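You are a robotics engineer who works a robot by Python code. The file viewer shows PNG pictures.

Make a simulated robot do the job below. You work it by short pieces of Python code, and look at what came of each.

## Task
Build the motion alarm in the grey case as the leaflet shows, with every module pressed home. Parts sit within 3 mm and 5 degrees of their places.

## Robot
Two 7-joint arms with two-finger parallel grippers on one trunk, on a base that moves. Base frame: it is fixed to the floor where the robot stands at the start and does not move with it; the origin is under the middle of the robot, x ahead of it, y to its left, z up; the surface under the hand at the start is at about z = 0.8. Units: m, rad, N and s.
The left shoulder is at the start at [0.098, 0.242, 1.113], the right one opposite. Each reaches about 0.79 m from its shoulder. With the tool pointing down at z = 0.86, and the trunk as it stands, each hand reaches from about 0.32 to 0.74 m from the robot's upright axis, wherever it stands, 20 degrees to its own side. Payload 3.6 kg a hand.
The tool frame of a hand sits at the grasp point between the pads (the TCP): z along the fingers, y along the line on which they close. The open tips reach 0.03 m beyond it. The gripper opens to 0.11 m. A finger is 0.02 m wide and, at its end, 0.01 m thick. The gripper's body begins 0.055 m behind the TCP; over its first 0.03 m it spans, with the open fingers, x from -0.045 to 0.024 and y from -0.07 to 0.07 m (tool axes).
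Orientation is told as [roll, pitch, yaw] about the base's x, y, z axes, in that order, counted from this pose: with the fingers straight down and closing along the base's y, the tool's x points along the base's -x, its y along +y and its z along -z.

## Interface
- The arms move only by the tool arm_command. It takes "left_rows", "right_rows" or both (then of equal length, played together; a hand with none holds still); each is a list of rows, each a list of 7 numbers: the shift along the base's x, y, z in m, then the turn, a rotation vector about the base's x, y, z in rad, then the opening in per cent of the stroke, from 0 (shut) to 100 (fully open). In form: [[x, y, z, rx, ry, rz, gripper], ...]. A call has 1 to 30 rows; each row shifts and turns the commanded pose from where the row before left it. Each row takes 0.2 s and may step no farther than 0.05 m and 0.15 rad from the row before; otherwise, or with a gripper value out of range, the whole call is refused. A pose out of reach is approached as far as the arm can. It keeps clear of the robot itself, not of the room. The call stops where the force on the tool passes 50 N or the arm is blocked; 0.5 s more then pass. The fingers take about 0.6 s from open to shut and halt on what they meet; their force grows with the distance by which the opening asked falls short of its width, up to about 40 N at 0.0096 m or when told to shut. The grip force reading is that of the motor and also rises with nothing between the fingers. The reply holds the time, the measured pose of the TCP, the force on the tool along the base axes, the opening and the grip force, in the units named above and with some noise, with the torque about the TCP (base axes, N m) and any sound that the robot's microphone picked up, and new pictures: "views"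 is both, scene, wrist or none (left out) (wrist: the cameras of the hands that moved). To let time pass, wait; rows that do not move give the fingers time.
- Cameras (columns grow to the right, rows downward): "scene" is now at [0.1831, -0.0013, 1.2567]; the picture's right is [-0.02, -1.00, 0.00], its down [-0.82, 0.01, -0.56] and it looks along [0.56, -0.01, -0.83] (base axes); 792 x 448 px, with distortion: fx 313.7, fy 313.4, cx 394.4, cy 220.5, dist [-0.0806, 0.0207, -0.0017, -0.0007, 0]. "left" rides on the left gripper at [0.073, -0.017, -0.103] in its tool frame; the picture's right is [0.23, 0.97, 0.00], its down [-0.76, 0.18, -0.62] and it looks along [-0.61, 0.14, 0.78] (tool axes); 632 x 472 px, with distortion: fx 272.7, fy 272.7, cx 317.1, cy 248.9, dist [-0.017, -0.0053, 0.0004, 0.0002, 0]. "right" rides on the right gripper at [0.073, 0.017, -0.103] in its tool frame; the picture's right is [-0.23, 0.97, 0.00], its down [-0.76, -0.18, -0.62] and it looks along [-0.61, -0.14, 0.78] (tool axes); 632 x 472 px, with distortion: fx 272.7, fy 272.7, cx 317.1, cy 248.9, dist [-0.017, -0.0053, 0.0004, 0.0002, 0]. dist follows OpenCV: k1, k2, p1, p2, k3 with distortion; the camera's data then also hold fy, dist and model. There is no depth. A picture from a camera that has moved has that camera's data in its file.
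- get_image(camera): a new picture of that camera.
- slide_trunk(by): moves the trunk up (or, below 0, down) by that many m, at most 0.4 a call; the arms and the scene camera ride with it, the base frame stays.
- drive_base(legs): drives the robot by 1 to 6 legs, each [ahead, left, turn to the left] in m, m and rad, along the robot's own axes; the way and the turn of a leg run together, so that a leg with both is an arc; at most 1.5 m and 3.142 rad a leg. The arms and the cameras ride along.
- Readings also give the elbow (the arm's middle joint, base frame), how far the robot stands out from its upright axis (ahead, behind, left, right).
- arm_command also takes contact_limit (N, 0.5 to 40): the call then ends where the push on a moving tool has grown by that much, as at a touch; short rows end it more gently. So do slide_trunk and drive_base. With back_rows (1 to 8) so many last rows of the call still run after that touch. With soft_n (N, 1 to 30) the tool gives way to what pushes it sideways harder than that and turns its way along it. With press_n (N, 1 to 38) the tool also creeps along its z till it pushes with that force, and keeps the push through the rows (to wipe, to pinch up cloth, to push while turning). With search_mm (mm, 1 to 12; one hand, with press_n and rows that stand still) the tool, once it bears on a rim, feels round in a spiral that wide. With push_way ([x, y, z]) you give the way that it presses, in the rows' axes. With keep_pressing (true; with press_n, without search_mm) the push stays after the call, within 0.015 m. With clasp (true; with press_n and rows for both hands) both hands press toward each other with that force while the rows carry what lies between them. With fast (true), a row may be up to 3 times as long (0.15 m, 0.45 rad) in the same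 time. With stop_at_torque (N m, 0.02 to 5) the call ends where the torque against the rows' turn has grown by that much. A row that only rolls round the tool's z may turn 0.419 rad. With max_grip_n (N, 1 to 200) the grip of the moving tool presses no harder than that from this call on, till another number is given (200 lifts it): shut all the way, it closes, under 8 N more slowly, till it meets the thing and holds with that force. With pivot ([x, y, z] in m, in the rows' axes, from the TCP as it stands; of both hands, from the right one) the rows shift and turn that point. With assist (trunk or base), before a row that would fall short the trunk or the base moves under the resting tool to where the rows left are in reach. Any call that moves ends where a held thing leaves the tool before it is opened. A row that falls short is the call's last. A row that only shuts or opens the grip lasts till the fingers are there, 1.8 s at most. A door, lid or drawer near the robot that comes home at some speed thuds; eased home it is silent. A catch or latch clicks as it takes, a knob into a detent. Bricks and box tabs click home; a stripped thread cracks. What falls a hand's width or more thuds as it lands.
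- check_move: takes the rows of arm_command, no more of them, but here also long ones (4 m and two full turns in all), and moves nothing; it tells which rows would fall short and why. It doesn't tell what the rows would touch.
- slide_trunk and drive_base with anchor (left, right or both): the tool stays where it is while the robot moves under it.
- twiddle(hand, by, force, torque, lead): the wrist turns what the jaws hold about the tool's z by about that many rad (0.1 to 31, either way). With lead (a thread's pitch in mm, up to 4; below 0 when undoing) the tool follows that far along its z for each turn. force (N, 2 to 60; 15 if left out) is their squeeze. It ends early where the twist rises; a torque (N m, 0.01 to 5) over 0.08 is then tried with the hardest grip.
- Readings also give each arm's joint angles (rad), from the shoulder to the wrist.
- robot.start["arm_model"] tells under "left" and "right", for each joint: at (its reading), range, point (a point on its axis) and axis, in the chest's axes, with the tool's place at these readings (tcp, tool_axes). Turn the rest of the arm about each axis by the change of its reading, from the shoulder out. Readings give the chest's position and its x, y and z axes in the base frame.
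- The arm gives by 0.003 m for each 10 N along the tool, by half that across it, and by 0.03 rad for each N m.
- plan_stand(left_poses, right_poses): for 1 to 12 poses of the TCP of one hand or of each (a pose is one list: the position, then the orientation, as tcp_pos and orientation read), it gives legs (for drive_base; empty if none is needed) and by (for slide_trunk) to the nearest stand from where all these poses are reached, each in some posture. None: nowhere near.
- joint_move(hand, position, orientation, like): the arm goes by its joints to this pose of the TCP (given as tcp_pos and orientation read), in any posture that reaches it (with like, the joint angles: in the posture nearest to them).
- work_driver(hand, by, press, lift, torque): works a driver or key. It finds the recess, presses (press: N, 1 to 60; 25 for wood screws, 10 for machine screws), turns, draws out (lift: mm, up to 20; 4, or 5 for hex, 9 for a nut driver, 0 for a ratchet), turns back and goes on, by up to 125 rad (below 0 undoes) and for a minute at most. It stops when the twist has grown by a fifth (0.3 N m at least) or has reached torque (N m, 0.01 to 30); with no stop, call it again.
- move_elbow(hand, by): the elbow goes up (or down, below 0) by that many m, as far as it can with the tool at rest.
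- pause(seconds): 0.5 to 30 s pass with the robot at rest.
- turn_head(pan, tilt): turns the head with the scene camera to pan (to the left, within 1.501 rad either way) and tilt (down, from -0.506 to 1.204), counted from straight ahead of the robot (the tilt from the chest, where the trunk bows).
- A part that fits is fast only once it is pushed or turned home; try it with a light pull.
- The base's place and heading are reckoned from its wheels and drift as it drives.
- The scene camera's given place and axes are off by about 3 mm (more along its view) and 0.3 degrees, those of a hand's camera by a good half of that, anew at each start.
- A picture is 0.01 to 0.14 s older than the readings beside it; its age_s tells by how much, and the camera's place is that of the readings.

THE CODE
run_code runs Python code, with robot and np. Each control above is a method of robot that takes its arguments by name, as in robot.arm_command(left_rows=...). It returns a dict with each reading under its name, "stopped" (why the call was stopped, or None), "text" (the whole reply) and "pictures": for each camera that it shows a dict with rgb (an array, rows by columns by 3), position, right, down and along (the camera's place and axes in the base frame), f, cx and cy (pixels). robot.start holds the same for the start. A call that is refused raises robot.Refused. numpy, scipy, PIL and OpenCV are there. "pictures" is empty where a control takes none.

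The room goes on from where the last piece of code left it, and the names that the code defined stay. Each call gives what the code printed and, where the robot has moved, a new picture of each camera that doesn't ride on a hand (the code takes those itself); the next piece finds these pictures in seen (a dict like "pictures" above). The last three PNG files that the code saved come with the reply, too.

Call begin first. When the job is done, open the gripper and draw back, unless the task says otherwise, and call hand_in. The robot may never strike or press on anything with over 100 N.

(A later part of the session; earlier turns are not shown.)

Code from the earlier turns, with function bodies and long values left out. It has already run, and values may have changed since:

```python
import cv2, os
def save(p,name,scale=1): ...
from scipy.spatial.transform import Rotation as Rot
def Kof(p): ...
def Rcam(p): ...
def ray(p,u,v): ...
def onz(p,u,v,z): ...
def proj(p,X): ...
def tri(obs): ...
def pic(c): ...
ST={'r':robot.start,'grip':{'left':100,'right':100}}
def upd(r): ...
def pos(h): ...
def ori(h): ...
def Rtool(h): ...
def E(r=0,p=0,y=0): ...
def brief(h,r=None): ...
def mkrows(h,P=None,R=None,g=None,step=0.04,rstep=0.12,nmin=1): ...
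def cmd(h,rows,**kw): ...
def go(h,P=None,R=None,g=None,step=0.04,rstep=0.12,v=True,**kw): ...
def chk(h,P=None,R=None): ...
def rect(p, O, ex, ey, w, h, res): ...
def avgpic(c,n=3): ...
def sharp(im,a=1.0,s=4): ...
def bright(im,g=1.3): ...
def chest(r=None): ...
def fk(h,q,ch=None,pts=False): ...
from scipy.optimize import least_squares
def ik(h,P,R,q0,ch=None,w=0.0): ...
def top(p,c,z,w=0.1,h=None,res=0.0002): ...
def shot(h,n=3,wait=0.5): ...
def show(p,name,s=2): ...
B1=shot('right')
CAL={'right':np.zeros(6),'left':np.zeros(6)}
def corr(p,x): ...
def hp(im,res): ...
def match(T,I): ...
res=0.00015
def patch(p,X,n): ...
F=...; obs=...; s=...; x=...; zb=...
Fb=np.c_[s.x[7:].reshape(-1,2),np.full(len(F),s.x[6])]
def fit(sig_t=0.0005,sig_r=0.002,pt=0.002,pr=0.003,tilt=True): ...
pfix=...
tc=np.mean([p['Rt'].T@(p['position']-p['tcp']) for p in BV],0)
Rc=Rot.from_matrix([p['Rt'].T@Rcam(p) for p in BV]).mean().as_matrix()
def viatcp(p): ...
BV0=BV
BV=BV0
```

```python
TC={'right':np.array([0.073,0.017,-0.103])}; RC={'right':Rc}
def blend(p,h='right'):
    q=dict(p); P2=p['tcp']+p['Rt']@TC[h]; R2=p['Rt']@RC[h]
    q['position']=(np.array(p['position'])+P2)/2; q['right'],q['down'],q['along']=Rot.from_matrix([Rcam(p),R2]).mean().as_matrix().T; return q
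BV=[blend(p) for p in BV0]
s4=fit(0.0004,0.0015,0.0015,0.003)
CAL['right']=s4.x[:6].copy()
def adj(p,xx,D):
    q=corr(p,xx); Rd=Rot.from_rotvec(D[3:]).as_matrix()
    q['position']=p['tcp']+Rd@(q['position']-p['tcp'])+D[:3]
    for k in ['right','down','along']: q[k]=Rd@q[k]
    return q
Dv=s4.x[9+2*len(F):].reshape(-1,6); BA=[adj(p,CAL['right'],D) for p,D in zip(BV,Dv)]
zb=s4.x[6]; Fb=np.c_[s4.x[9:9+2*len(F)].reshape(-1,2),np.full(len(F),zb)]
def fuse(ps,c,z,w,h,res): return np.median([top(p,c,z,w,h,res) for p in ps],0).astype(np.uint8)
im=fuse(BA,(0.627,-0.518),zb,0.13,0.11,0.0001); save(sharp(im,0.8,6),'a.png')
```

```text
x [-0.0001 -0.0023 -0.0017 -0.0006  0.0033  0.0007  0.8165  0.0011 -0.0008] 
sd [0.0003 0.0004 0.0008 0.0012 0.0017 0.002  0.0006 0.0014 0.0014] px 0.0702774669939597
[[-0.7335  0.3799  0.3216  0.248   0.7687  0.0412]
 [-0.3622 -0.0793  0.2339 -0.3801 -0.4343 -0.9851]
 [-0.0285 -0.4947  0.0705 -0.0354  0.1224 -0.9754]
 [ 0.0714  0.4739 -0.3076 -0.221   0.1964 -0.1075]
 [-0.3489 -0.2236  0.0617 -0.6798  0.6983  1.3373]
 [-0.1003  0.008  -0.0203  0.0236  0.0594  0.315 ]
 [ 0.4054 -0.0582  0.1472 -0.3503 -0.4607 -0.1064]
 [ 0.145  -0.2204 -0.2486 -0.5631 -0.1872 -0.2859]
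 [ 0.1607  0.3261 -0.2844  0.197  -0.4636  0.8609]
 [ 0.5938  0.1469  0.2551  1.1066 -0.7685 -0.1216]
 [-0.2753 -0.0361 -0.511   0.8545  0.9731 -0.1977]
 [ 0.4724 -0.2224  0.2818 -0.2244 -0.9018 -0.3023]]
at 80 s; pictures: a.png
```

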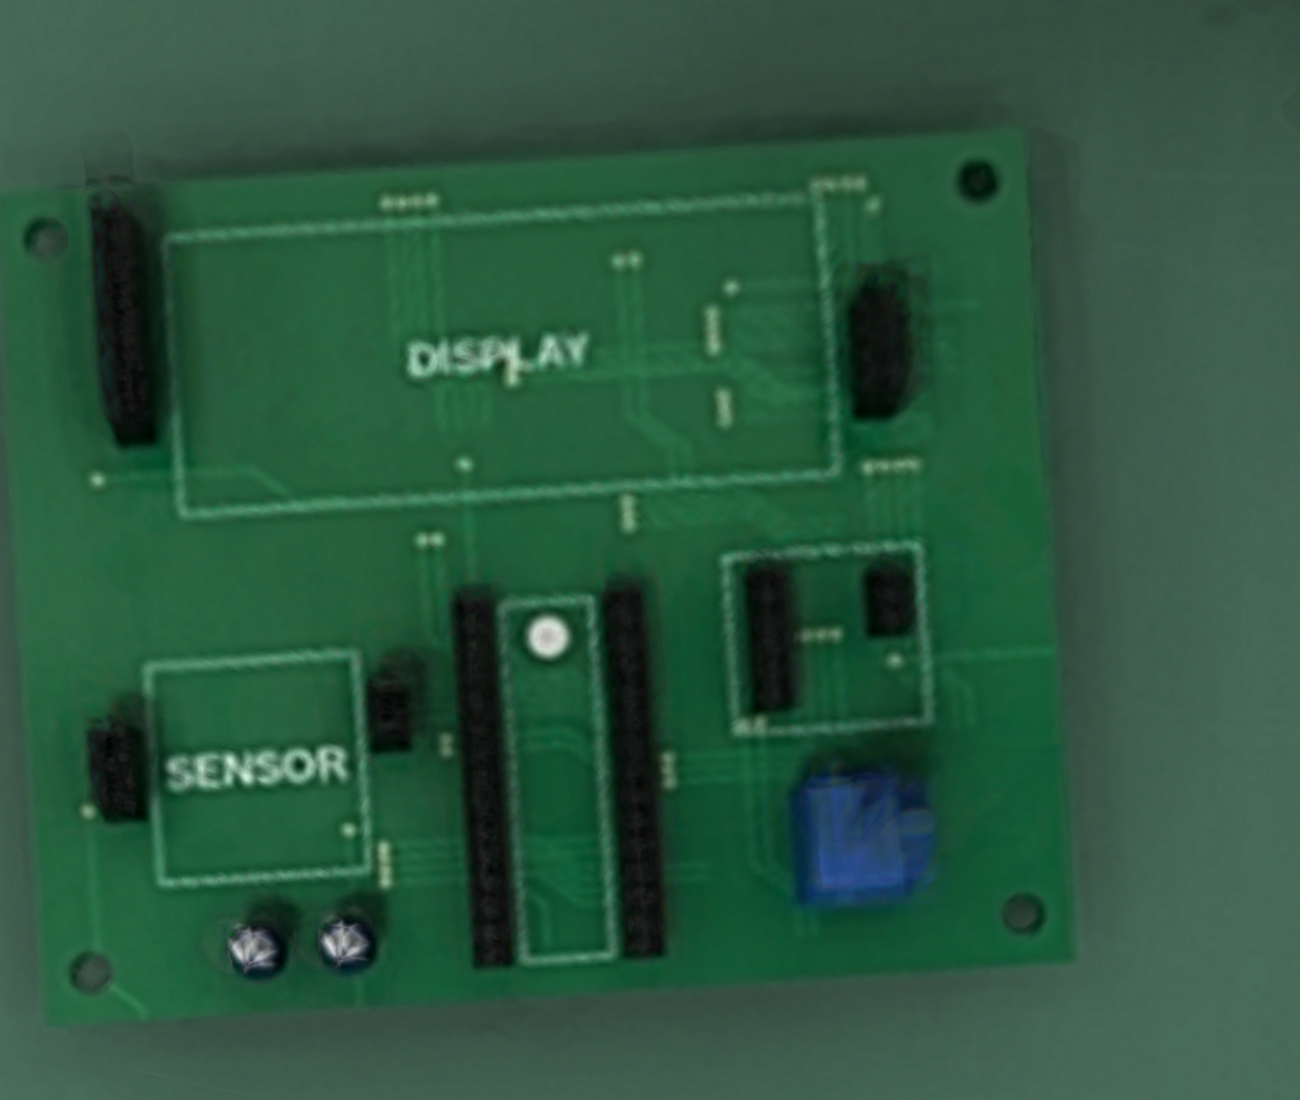

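```python
class Fr:
    def __init__(s,o,yaw=0,R=None): s.o=np.array(o,float); s.R=E(0,0,yaw).as_matrix() if R is None else R
    def w(s,X): return np.array(X,float)@s.R.T+s.o
    def l(s,X): return (np.array(X,float)-s.o)@s.R
    def __repr__(s): return 'Fr(%s, rpy %s)'%(s.o,Rot.from_matrix(s.R).as_euler('xyz',degrees=True).round(2))
def ftop(p,f,c,w,h,res):
    return rect(p,f.w([c[0]+h/2,c[1]+w/2,c[2]]),-f.R[:,1],-f.R[:,0],w+1e-9,h+1e-9,res)
def grid(im,c,w,h,res,step=0.005,col=(255,255,0)):
    im=im.copy()
    for y in np.arange(np.ceil((c[1]-w/2)/step)*step,c[1]+w/2,step):
        u=int(round((c[1]+w/2-y)/res)); cv2.line(im,(u,0),(u,8),col,1); cv2.putText(im,'%g'%round(y*1000,1),(u-10,20),0,0.35,col,1)
    for xx in np.arange(np.ceil((c[0]-h/2)/step)*step,c[0]+h/2,step):
        v=int(round((c[0]+h/2-xx)/res)); cv2.line(im,(0,v),(8,v),col,1); cv2.putText(im,'%g'%round(xx*1000,1),(10,v+4),0,0.35,col,1)
    return im
BF=Fr((0.62435,-0.506475,zb),3.53)
FL=BF.l(Fb)
def gam(im,g=0.5): return (255*(im/255.)**g).astype(np.uint8)
def sweep(ps,f,c,w,h,zs,res=0.0002):
    out=[]
    for z in zs:
        a=np.array([np.log(ftop(p,f,(c[0],c[1],z),w,h,res).astype(float).mean(2)+5) for p in ps])
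        a=np.array([i-cv2.GaussianBlur(i,(0,0),4) for i in a]); out.append((a.mean(0)**2).mean()/ (a**2).mean())
    return np.array(out)
zs=np.arange(0.002,0.014,0.0005)
for n,c_,w,h in [('dispL',(0.0265,0.0395),0.003,0.02),('dispR',(0.021,-0.035),0.003,0.01),('chipL',(-0.02,0.0065),0.003,0.034),('chipR',(-0.02,-0.009),0.003,0.034),('relL',(-0.007,-0.023),0.003,0.012),('senL',(-0.017,0.043),0.003,0.007)]:
    s_=sweep(BA,BF,c_,w,h,zs,0.0001); print(n,zs[s_.argmax()],s_.round(2))
ims=[]
for z in (0.004,0.0085):
    c_=(0,0,z); im=np.mean([ftop(p,BF,c_,0.11,0.09,0.00008) for p in BA],0)
    save(grid(sharp(gam(im,0.55),1.5,8),c_,0.11,0.09,0.00008),'z%d.png'%(z*1000))
```

```text
dispL 0.0075 [0.09 0.07 0.07 0.08 0.07 0.07 0.09 0.13 0.21 0.33 0.47 0.57 0.57 0.47 0.34 0.24 0.19 0.16 0.16 0.16 0.15 0.13 0.13 0.13]
dispR 0.0075 [0.1  0.11 0.13 0.15 0.14 0.13 0.12 0.13 0.17 0.25 0.36 0.42 0.39 0.32 0.27 0.26 0.25 0.23 0.2  0.16 0.13 0.1  0.08 0.07]
chipL 0.004 [0.11 0.21 0.38 0.52 0.53 0.42 0.3  0.23 0.2  0.19 0.19 0.18 0.16 0.12 0.08 0.06 0.06 0.06 0.06 0.07 0.07 0.07 0.06 0.07]
chipR 0.004 [0.11 0.2  0.36 0.5  0.52 0.42 0.28 0.2  0.15 0.13 0.11 0.11 0.11 0.09 0.08 0.08 0.09 0.1  0.12 0.13 0.13 0.12 0.11 0.1 ]
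relL 0.004 [0.11 0.17 0.3  0.43 0.46 0.38 0.27 0.21 0.18 0.16 0.15 0.14 0.13 0.12 0.11 0.09 0.08 0.07 0.07 0.07 0.07 0.07 0.07 0.07]
senL 0.0075 [0.1  0.09 0.09 0.1  0.1  0.11 0.13 0.18 0.27 0.42 0.59 0.69 0.63 0.46 0.3  0.21 0.17 0.15 0.15 0.14 0.12 0.11 0.1  0.1 ]
at 80 s; pictures: z4.png, z8.png
```

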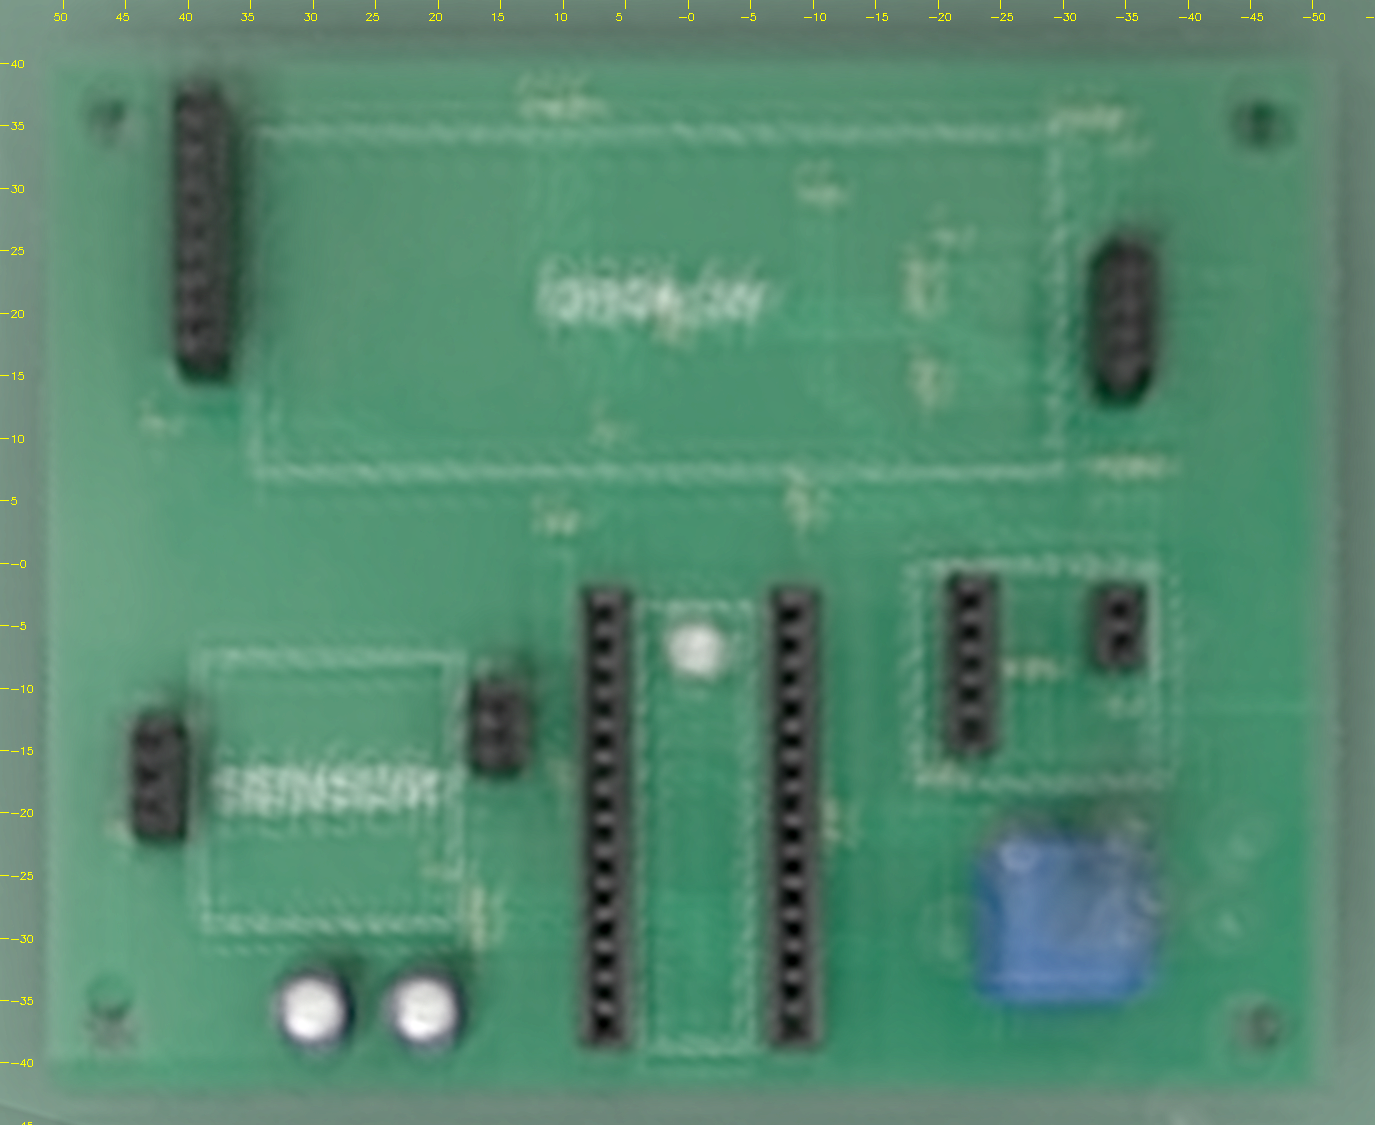

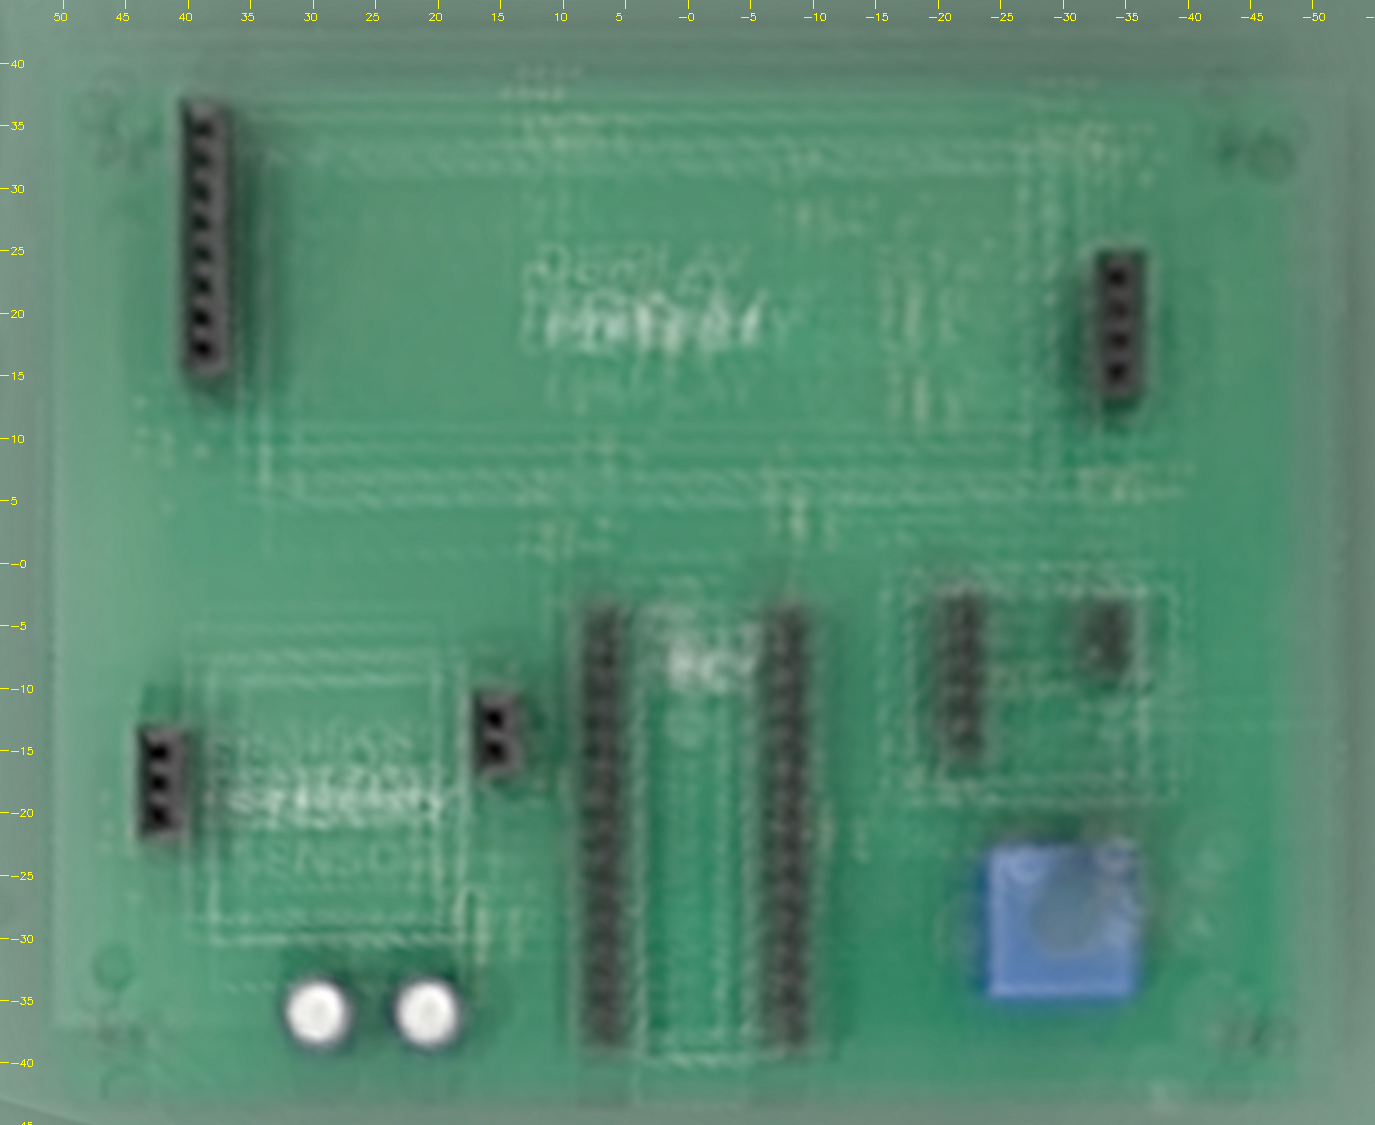

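```python
def fz(ps,f,c,w,h,res): return np.mean([ftop(p,f,c,w,h,res) for p in ps],0)
def holes(ps,f,c,n,z,pitch=0.00252):
    res=0.00005; w=0.006; h=n*pitch+0.004
    g=np.log(fz(ps,f,(c[0],c[1],z),w,h,res).mean(2)+5)
    g=cv2.GaussianBlur(g,(0,0),6); out=[]
    for k in range(n):
        v0=int((h/2+(k-(n-1)/2)*pitch)/res); u0=int(w/2/res)
        sub=g[v0-20:v0+21,u0-20:u0+21]; v,u=np.unravel_index(sub.argmin(),sub.shape)
        out.append((c[0]+h/2-(v0-20+v)*res,c[1]+w/2-(u0-20+u)*res))
    return np.array(out)
SK={}
for n,c_,k,z in [('chipL',(-0.0205,0.0067),14,0.0038),('chipR',(-0.0205,-0.0084),14,0.0038),('relL',(-0.0081,-0.0226),5,0.0038),('relR',(-0.0052,-0.0345),2,0.0038),('dispL',(0.0264,0.039),8,0.0076),('dispR',(0.0195,-0.0346),4,0.0076),('senL',(-0.0175,0.0426),3,0.0076),('senR',(-0.0135,0.0155),2,0.0076)]:
    H=holes(BA,BF,c_,k,z); SK[n]=np.r_[H.mean(0),z]; print(n,H.mean(0)*1000,'pitch',np.polyfit(np.arange(k),H[:,0],1)[0]*1000,'slope',np.polyfit(H[:,0],H[:,1],1)[0])
ims=[]
for z in (0.008,0.009,0.010,0.034,0.036,0.038,0.040,0.042):
    c_=(-0.029,-0.030,z); ims.append(grid(fz(BA,BF,c_,0.026,0.026,0.00007).astype(np.uint8),c_,0.026,0.026,0.00007))
save(np.vstack([np.hstack(ims[:4]),np.hstack(ims[4:])]),'a.png')
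```

```text
chipL [-20.4707   6.8321] pitch -2.5225274725274733 slope 0.0074515269592220785
chipR [-20.485  -8.25 ] pitch -2.517472527472528 slope 0.010997994768887099
relL [ -8.05 -22.6 ] pitch -2.5150000000000006 slope 0.0179008930688365
relR [ -4.98  -34.625] pitch -2.4 slope 0.06250000000000319
dispL [26.205  39.1375] pitch -2.513095238095235 slope 0.011845750796312964
dispR [ 19.365  -34.5375] pitch -2.5000000000000036 slope 0.010195921631347927
senL [-17.57    42.5667] pitch -2.4500000000000024 slope 0.010204081632650353
senR [-13.53   15.575] pitch -2.5000000000000004 slope 0.01999999999999932
at 80 s; pictures: a.png
```

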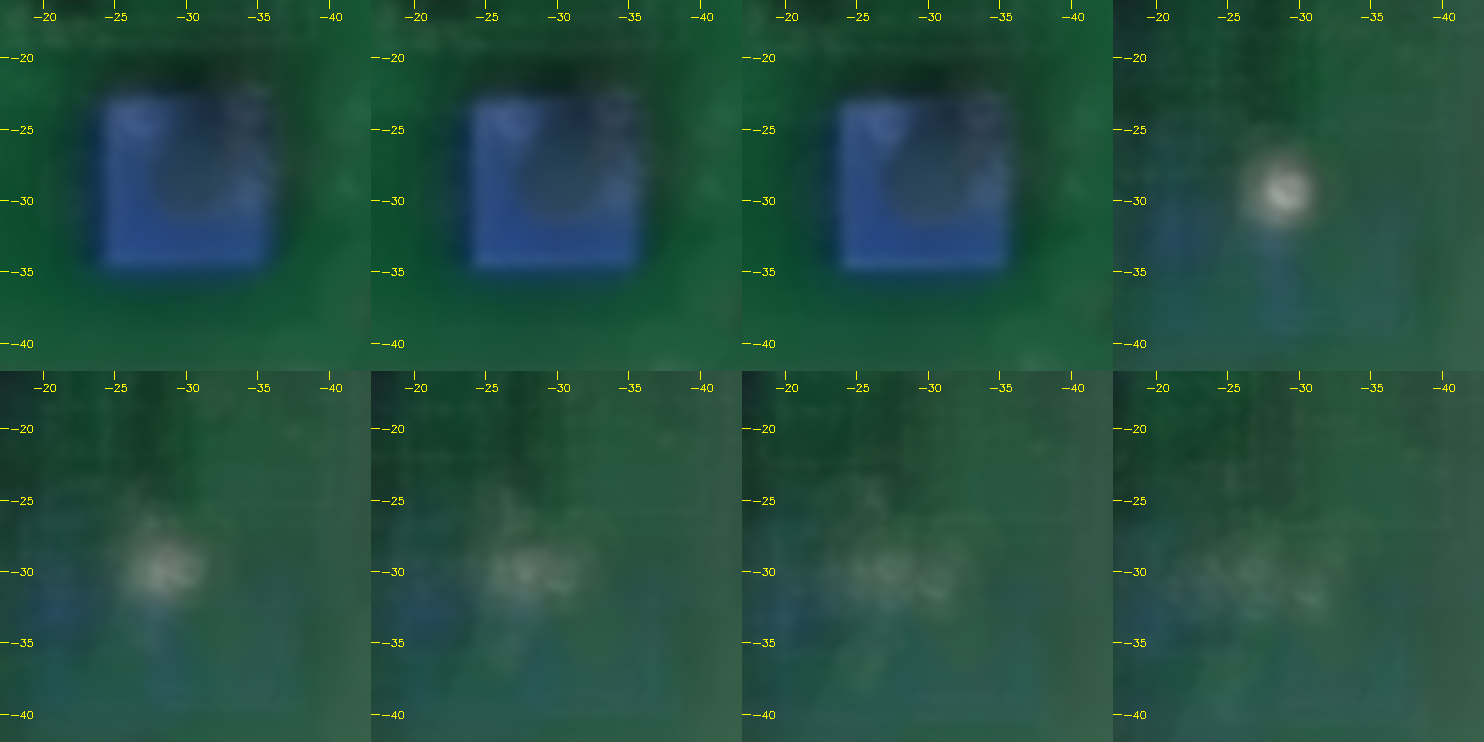

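```python
SC=1.008
FM=FL*SC; FM[:,2]=0
SK={k:v*SC for k,v in SK.items()}
n=len(BV)
def fr(v):
    xx=v[:6]; f=Fr(v[6:9],v[9]*100); D=v[10:].reshape(n,6); out=[]
    for j,p in enumerate(BV):
        o=obs[obs[:,0]==j]; q=adj(p,xx,D[j]); out.append((proj(q,f.w(FM[o[:,1].astype(int)]))-o[:,2:]).ravel()/0.1)
    return np.r_[np.concatenate(out),xx[:3]/0.0015,xx[3:]/0.003,(D[:,:3]/0.0004).ravel(),(D[:,3:]/0.0015).ravel()]
s5=least_squares(fr,np.r_[CAL['right'],BF.o,0.0353,np.zeros(6*n)],x_scale=0.001)
print(s5.x[:10],np.sqrt(np.diag(np.linalg.inv(s5.jac.T@s5.jac)))[:10]); print(s5.x[10:].reshape(n,6).std(0))
CAL['right']=s5.x[:6].copy(); BF=Fr(s5.x[6:9],s5.x[9]*100); BA=[adj(p,CAL['right'],D) for p,D in zip(BV,s5.x[10:].reshape(n,6))]
print('cam in tool',TC['right']+RC['right']@CAL['right'][:3])
BTEX=np.median([ftop(p,BF,(0,0,0),0.12,0.10,0.00015) for p in BA],0).astype(np.uint8)
def cshot(h,n=3,wait=0.5):
    p=shot(h,n,wait); return corr(blend(p,h),CAL[h])
go('right',(0.55,-0.38,0.98),E(),v=False)
CV=[]
cc=np.array([0.445,-0.18,0])
for yaw,off,z in [(0,0.02,0.90),(0,-0.01,0.93),(60,0.02,0.91),(-60,0.02,0.91),(-100,0.02,0.91)]:
    go('right',cc+E(0,0,yaw).apply([off,0,0])+[0,0,z],E(0,0,yaw),rstep=0.14); CV.append(cshot('right'))
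ims=[top(p,cc,0.83,0.21,0.15,0.00042) for p in CV]; ims.append(ims[0]*0)
save(np.vstack([np.hstack(ims[:3]),np.hstack(ims[3:])]),'b.png')
```

```text
[-0.0001 -0.002  -0.0028  0.0001  0.0034  0.001   0.6243 -0.5064  0.8159  0.0352] [0.0003 0.0004 0.0004 0.0009 0.0016 0.0019 0.0002 0.0002 0.0005 0.0013]
[0.0003 0.0003 0.0003 0.0005 0.0006 0.0007]
cam in tool [ 0.0762  0.0176 -0.1039]
right t 83.6 pos [ 0.4625 -0.181   0.8991] rpy [ 0.2 -0.1  0.1] F [-0.4, -0.2, -0.1] T [0.0, 0.01, 0.0] w 0.11 gf 0.1 stop None
    ["right joints allow a turn about the tool's z of: [1.745, -5.76]"]
right t 84.9 pos [ 0.4357 -0.1805  0.9293] rpy [ 0.2 -0.2  0.1] F [-0.3, -0.5, 0.3] T [0.01, 0.0, 0.0] w 0.11 gf 0.0 stop None
    ["right joints allow a turn about the tool's z of: [1.571, -5.934]"]
right t 87.6 pos [ 0.458  -0.1615  0.9117] rpy [ 0.2  0.4 59.9] F [0.1, 0.3, -0.4] T [0.03, 0.03, 0.0] w 0.11 gf 0.0 stop None
    ["right joints allow a turn about the tool's z of: [2.618, -4.712]"]
right t 91.5 pos [ 0.4546 -0.1976  0.9109] rpy [ -0.2  -0.3 -60. ] F [0.6, -0.4, -0.6] T [-0.01, -0.01, -0.01] w 0.11 gf 0.1 stop None
    ["right joints allow a turn about the tool's z of: [0.698, -6.283]"]
right t 93.6 pos [ 0.4416 -0.1984  0.9103] rpy [   0.4   -0.1 -100.3] F [-0.2, 0.4, -0.7] T [-0.01, -0.01, 0.0] w 0.11 gf 0.1 stop None
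    ["right joints allow a turn about the tool's z of: [0.0, -6.283]"]
at 94 s; pictures: scene, b.png
```

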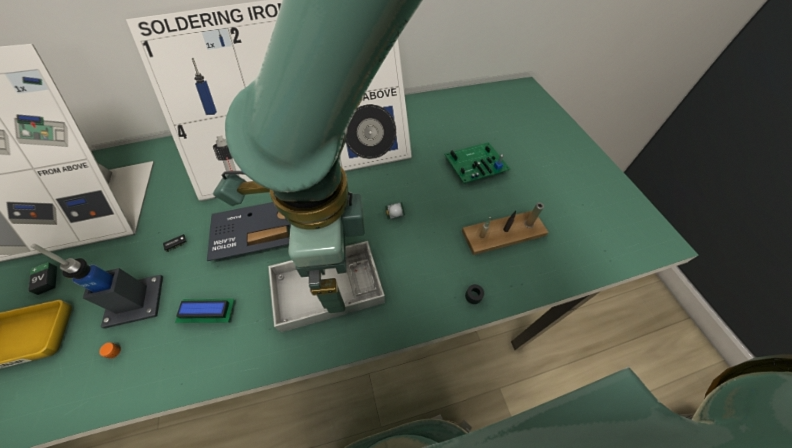

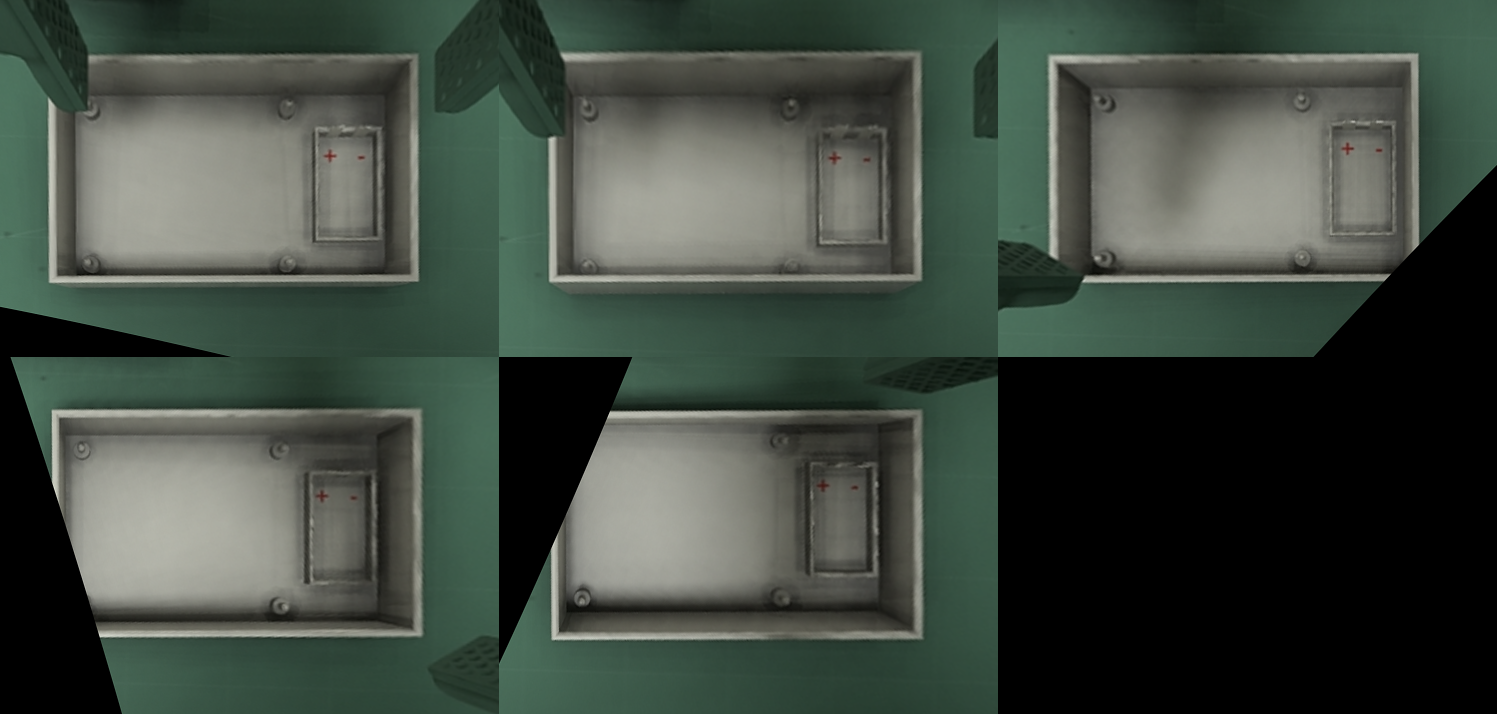

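```python
from scipy.ndimage import map_coordinates
def chan(p,w=(0.5,0,0.5),s=0.6):
    return cv2.GaussianBlur((p['rgb'].astype(np.float32)@np.array(w,np.float32)),(0,0),s)
def edges(p,G,A,B,N,pol,rng_=3,n=20,thr=3):
    # segment A-B (world), N outward dir; pol=+1: brighter inside
    ts=np.linspace(0.08,0.92,n); X=A+ts[:,None]*(B-A); uv=proj(p,X); tg=proj(p,X+1e-3*(B-A))-uv; tg/=np.linalg.norm(tg,axis=1)[:,None]
    nn=np.c_[-tg[:,1],tg[:,0]]; sg=np.sign(((proj(p,X+1e-3*np.array(N))-uv)*nn).sum(1)); nn*=sg[:,None]
    s=np.arange(-rng_,rng_+.01,0.1); out=[]
    for t,u,m,g in zip(ts,uv,nn,tg):
        if not(3<u[0]<G.shape[1]-4 and 3<u[1]<G.shape[0]-4): continue
        pr=0
        for k in(-1,0,1):
            q=u+k*g+s[:,None]*m; pr=pr+map_coordinates(G,[q[:,1],q[:,0]],order=3 if False else 1,mode='nearest')/3
        d=-(pr[10:]-pr[:-10])*pol if pol else np.abs(pr[10:]-pr[:-10]); i=d.argmax()
        if d[i]<thr or i==0 or i==len(d)-1: continue
        w=np.clip(d-0.6*d[i],0,None); w[np.abs(np.arange(len(d))-i)>12]=0
        out.append((t,*(u+(w@s[5:-5]/w.sum())*m),*m))
    return np.array(out).reshape(-1,5)
def gmask(p):
    # true where the gripper hides the view is ignored by robust loss
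    return None
def rectsegs(L,W,z=0,cx=0,cy=0):
    c=np.array([[L/2,W/2],[L/2,-W/2],[-L/2,-W/2],[-L/2,W/2]])+[cx,cy]; c=np.c_[c,np.full(4,z)]
    N=[(1,0,0),(0,-1,0),(-1,0,0),(0,1,0)]
    return [(c[i],c[(i+1)%4],np.array(N[i],float)) for i in range(4)]
def fitmodel(ps,model,v0,prior,rngs=(5,3,2),w=(0.5,0,0.5),viewshift=0.0004,thr=3,verbose=True):
    # model(v,p)-> list of (A,B,N,pol) world ; prior: sd list
    v0=np.array(v0,float); v=np.r_[v0,np.zeros(3*len(ps))]; k=len(v0); Gs=[chan(p,w) for p in ps]
    def pv(j,v):
        q=dict(ps[j]); q['position']=ps[j]['position']+v[k+3*j:k+3*j+3]; return q
    for rg in rngs:
        ob=[(j,i,edges(pv(j,v),Gs[j],*sg,rg,thr=thr)) for j in range(len(ps)) for i,sg in enumerate(model(v[:k],ps[j])) if sg is not None]
        def f(v):
            out=[]; M=[model(v[:k],p) for p in ps]
            for j,i,o in ob:
                if len(o)==0 or M[j][i] is None: out.append(np.zeros(len(o))); continue
                A,B=M[j][i][:2]; out.append(((proj(pv(j,v),A+o[:,:1]*(B-A))-o[:,1:3])*o[:,3:5]).sum(1)/0.3)
            return np.concatenate(out)
        def g(v):
            e=f(v); e=np.sign(e)*np.sqrt(np.log1p(e*e))
            return np.r_[e,(v[:k]-v0)/np.array(prior),v[k:]/viewshift]
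        s=least_squares(g,v,x_scale=0.001); v=s.x
    e=f(v)*0.3
    if verbose: print('fit',v[:k],'n',len(e),'med',np.median(np.abs(e)).round(3),'shifts',v[k:].reshape(-1,3).std(0))
    return v[:k],[pv(j,v) for j in range(len(ps))]
def casemodel(v,p):
    f=Fr(v[:3],np.degrees(v[3])); return [(f.w(a),f.w(b),f.R@n,1) for a,b,n in rectsegs(v[4],v[5])]
vc,CA=fitmodel(CV,casemodel,[0.4495,-0.174,0.83,0,0.096,0.155],[.01,.01,.01,.05,.01,.01],thr=8)
CF=Fr(vc[:3],np.degrees(vc[3])); print(CF)
c_=(0,0,-0.022); im=np.median([ftop(p,CF,c_,0.16,0.10,0.00011) for p in CA],0).astype(np.uint8); save(grid(sharp(im,1,8),c_,0.16,0.10,0.00011),'a.png')
c_=(0,0,0); im=np.median([ftop(p,CF,c_,0.16,0.10,0.00011) for p in CA],0).astype(np.uint8); save(grid(sharp(im,1,8),c_,0.16,0.10,0.00011),'b.png')
```

```text
fit [ 0.4498 -0.1739  0.8303  0.0034  0.0957  0.1554] n 350 med 0.047 shifts [0.0003 0.0006 0.0006]
Fr([ 0.4498 -0.1739  0.8303], rpy [0.   0.   0.19])
at 94 s; pictures: a.png, b.png
```

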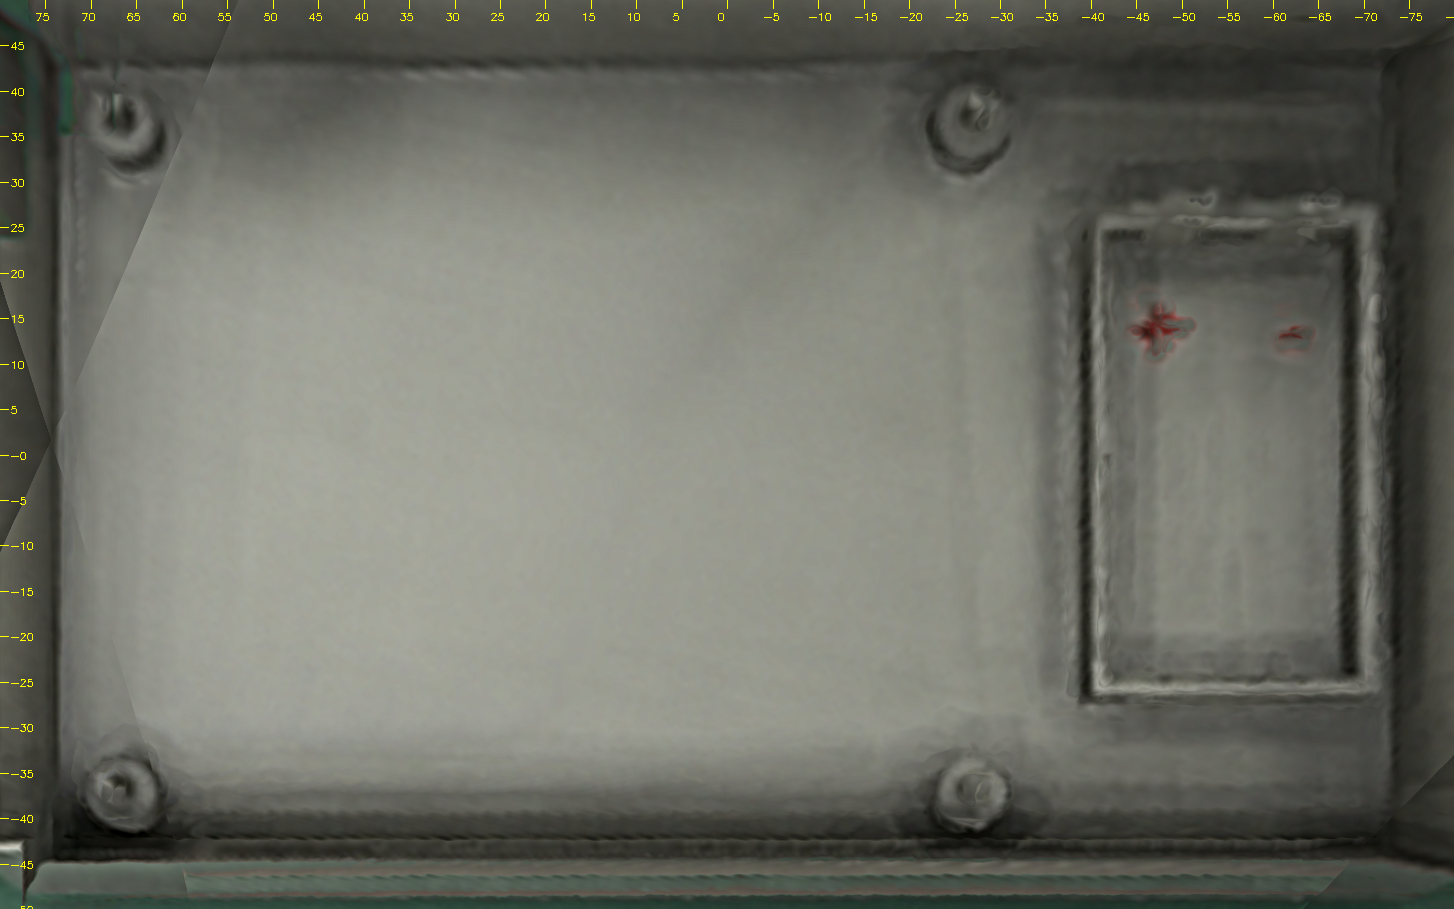

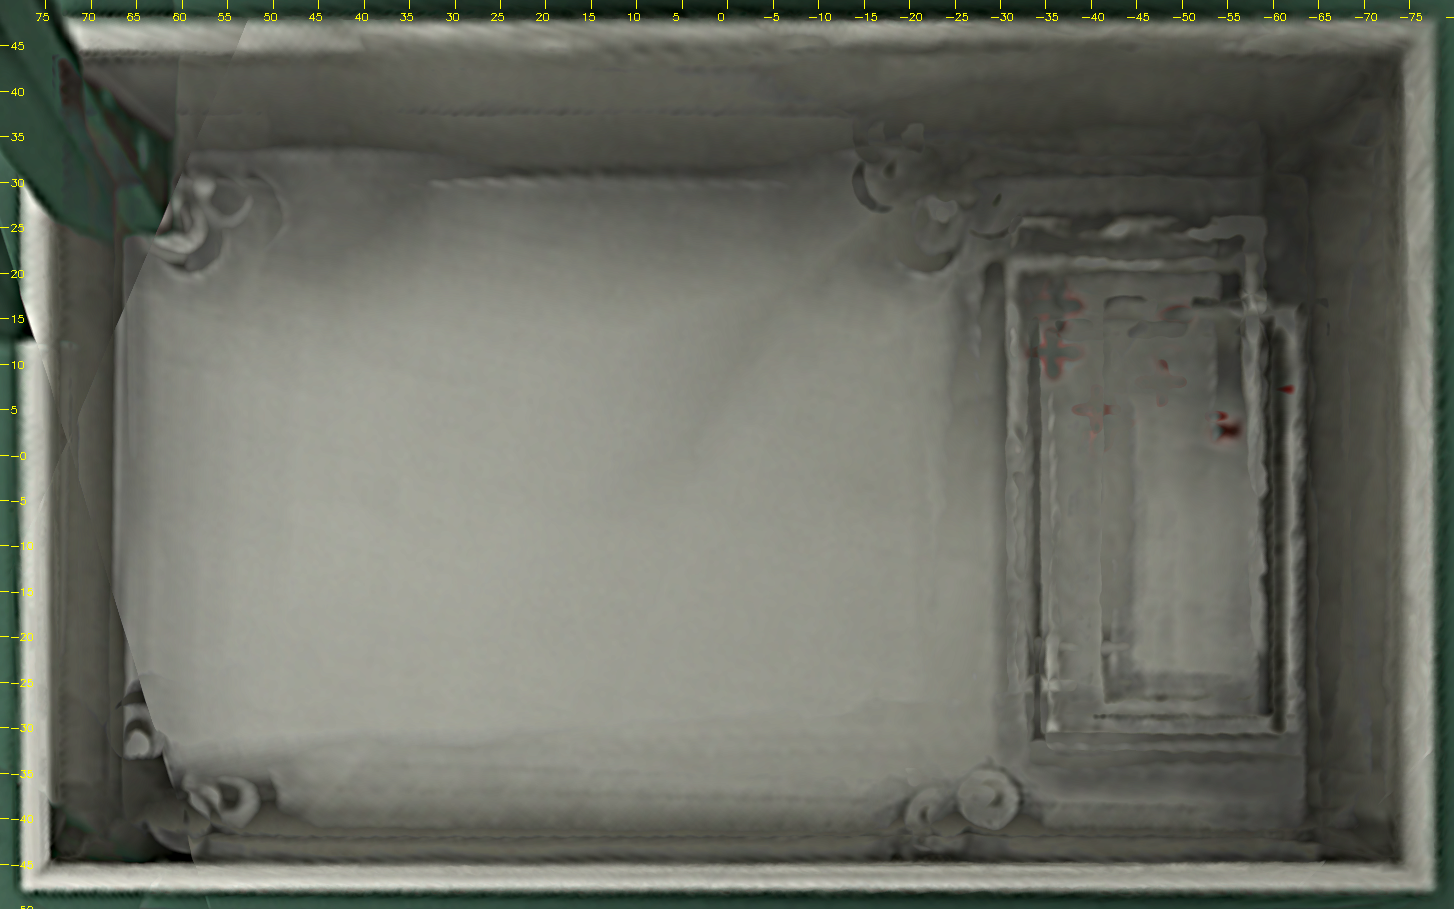

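```python
def mark(im,p,X,col=(255,0,0),r=2,sc=1,org=(0,0)):
    for u,v in proj(p,X): cv2.circle(im,(int(((u-org[0]+.5)*sc-.5)*16),int(((v-org[1]+.5)*sc-.5)*16)),r*16,col,1,cv2.LINE_AA,4)
def crop(p,X,n=40,sc=8,pts=None,segs=None,m=None,g=1.0,rot=True):
    m=m or n; u,v=proj(p,X)[0]; u0,v0=int(u-n/2),int(v-m/2)
    pad=cv2.copyMakeBorder(p['rgb'],400,400,400,400,cv2.BORDER_CONSTANT)
    im=cv2.resize(pad[v0+400:v0+400+m,u0+400:u0+400+n],None,fx=sc,fy=sc,interpolation=cv2.INTER_CUBIC)
    if g!=1: im=gam(im,g)
    if pts is not None: mark(im,p,pts,(255,0,0),2,sc,(u0,v0))
    if segs is not None:
        for s in segs:
            a,b=((proj(p,[s[0],s[1]])-[u0,v0]+.5)*sc-.5)*16
            cv2.line(im,tuple(int(i) for i in a),tuple(int(i) for i in b),(255,255,0),1,cv2.LINE_AA,4)
    return np.rot90(im,2).copy() if rot else im
rows=[]
for pg in [(0.037,-0.027),(-0.037,0.067),(-0.037,-0.027)]:
    rows.append(np.hstack([crop(p,CF.w([*pg,-0.021]),30,10,pts=CF.w([[*pg,z] for z in (-0.028,-0.023,-0.018,-0.013)])) for p in CA]))
save(np.vstack(rows),'a.png')
save(np.hstack([crop(CA[j],CF.w([0,-0.055,-0.023]),100,5) for j in (0,2,3)]),'b.png')
print(tri([(p,*proj(p,CF.w([0.0145,-0.047,-0.027]))[0]) for p in CA]))
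for z in np.arange(-0.03,-0.022,0.001): print(round(z,4),sweep(CA,CF,(0.014,-0.054),0.022,0.01,[z])[0].round(2),end='; ')
```

```text
(array([ 0.4644, -0.2209,  0.8033]), [0.0, 0.0, 0.0, 0.0, 0.0])
-0.03 0.25; -0.029 0.35; -0.028 0.58; -0.027 0.82; -0.026 0.84; -0.025 0.66; -0.024 0.42; -0.023 0.27;
at 94 s; pictures: a.png, b.png
```

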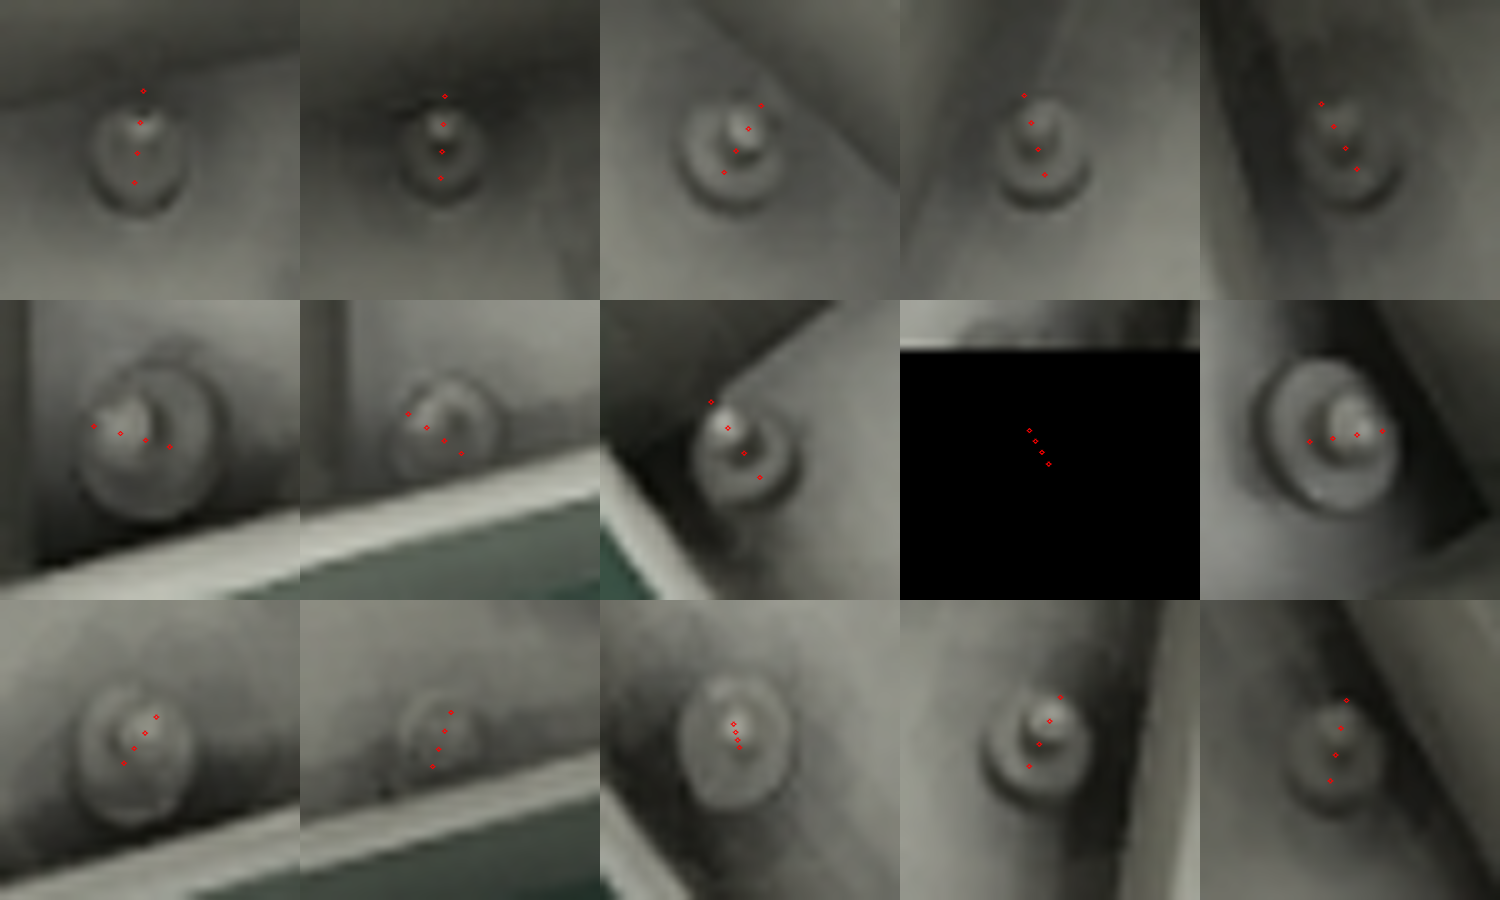

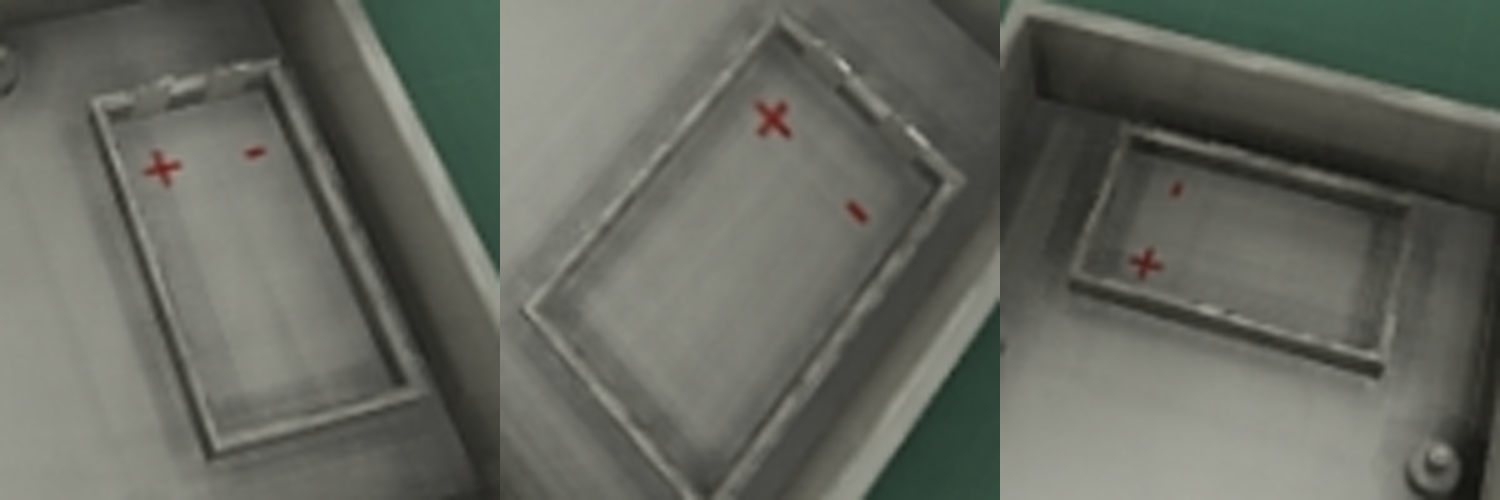

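```python
go('right',(0.50,-0.30,0.96),E(),rstep=0.14,v=False)
def toolcam(p,h='right'):
    q=dict(p); q['position']=TC[h].copy(); q['right'],q['down'],q['along']=RC[h].T; return corr(q,CAL[h])
def fingersegs(w):
    S=[]
    for s in(1,-1):
        y=s*w/2
        S+=[([0.01,y,0.03],[-0.01,y,0.03]),([0.01,y,0.03],[0.01,y,-0.02]),([-0.01,y,0.03],[-0.01,y,-0.02]),([0.01,y,0.03],[0.01,y+s*0.01,0.03])]
    return S
go('right',(0.455,-0.17,0.90),E(),v=False)
FI=[];ims=[]
for g in (60,30,0):
    cmd('right',[[0,0,0,0,0,0,g]]*2); p=cshot('right'); w=ST['r']['right_gripper_width']; q=toolcam(p); q['w']=w; FI.append(q); print(w)
    ims.append(crop(q,[0,0,0.015],240,4,m=130,segs=fingersegs(w),g=0.7))
save(np.vstack(ims[:2]),'a.png'); save(np.vstack([ims[2],crop(q,[0,0,0.015],240,4,m=130,g=0.7)]),'b.png')
```

```text
0.0663
0.0332
0.0002
at 102 s; pictures: scene, a.png, b.png
```

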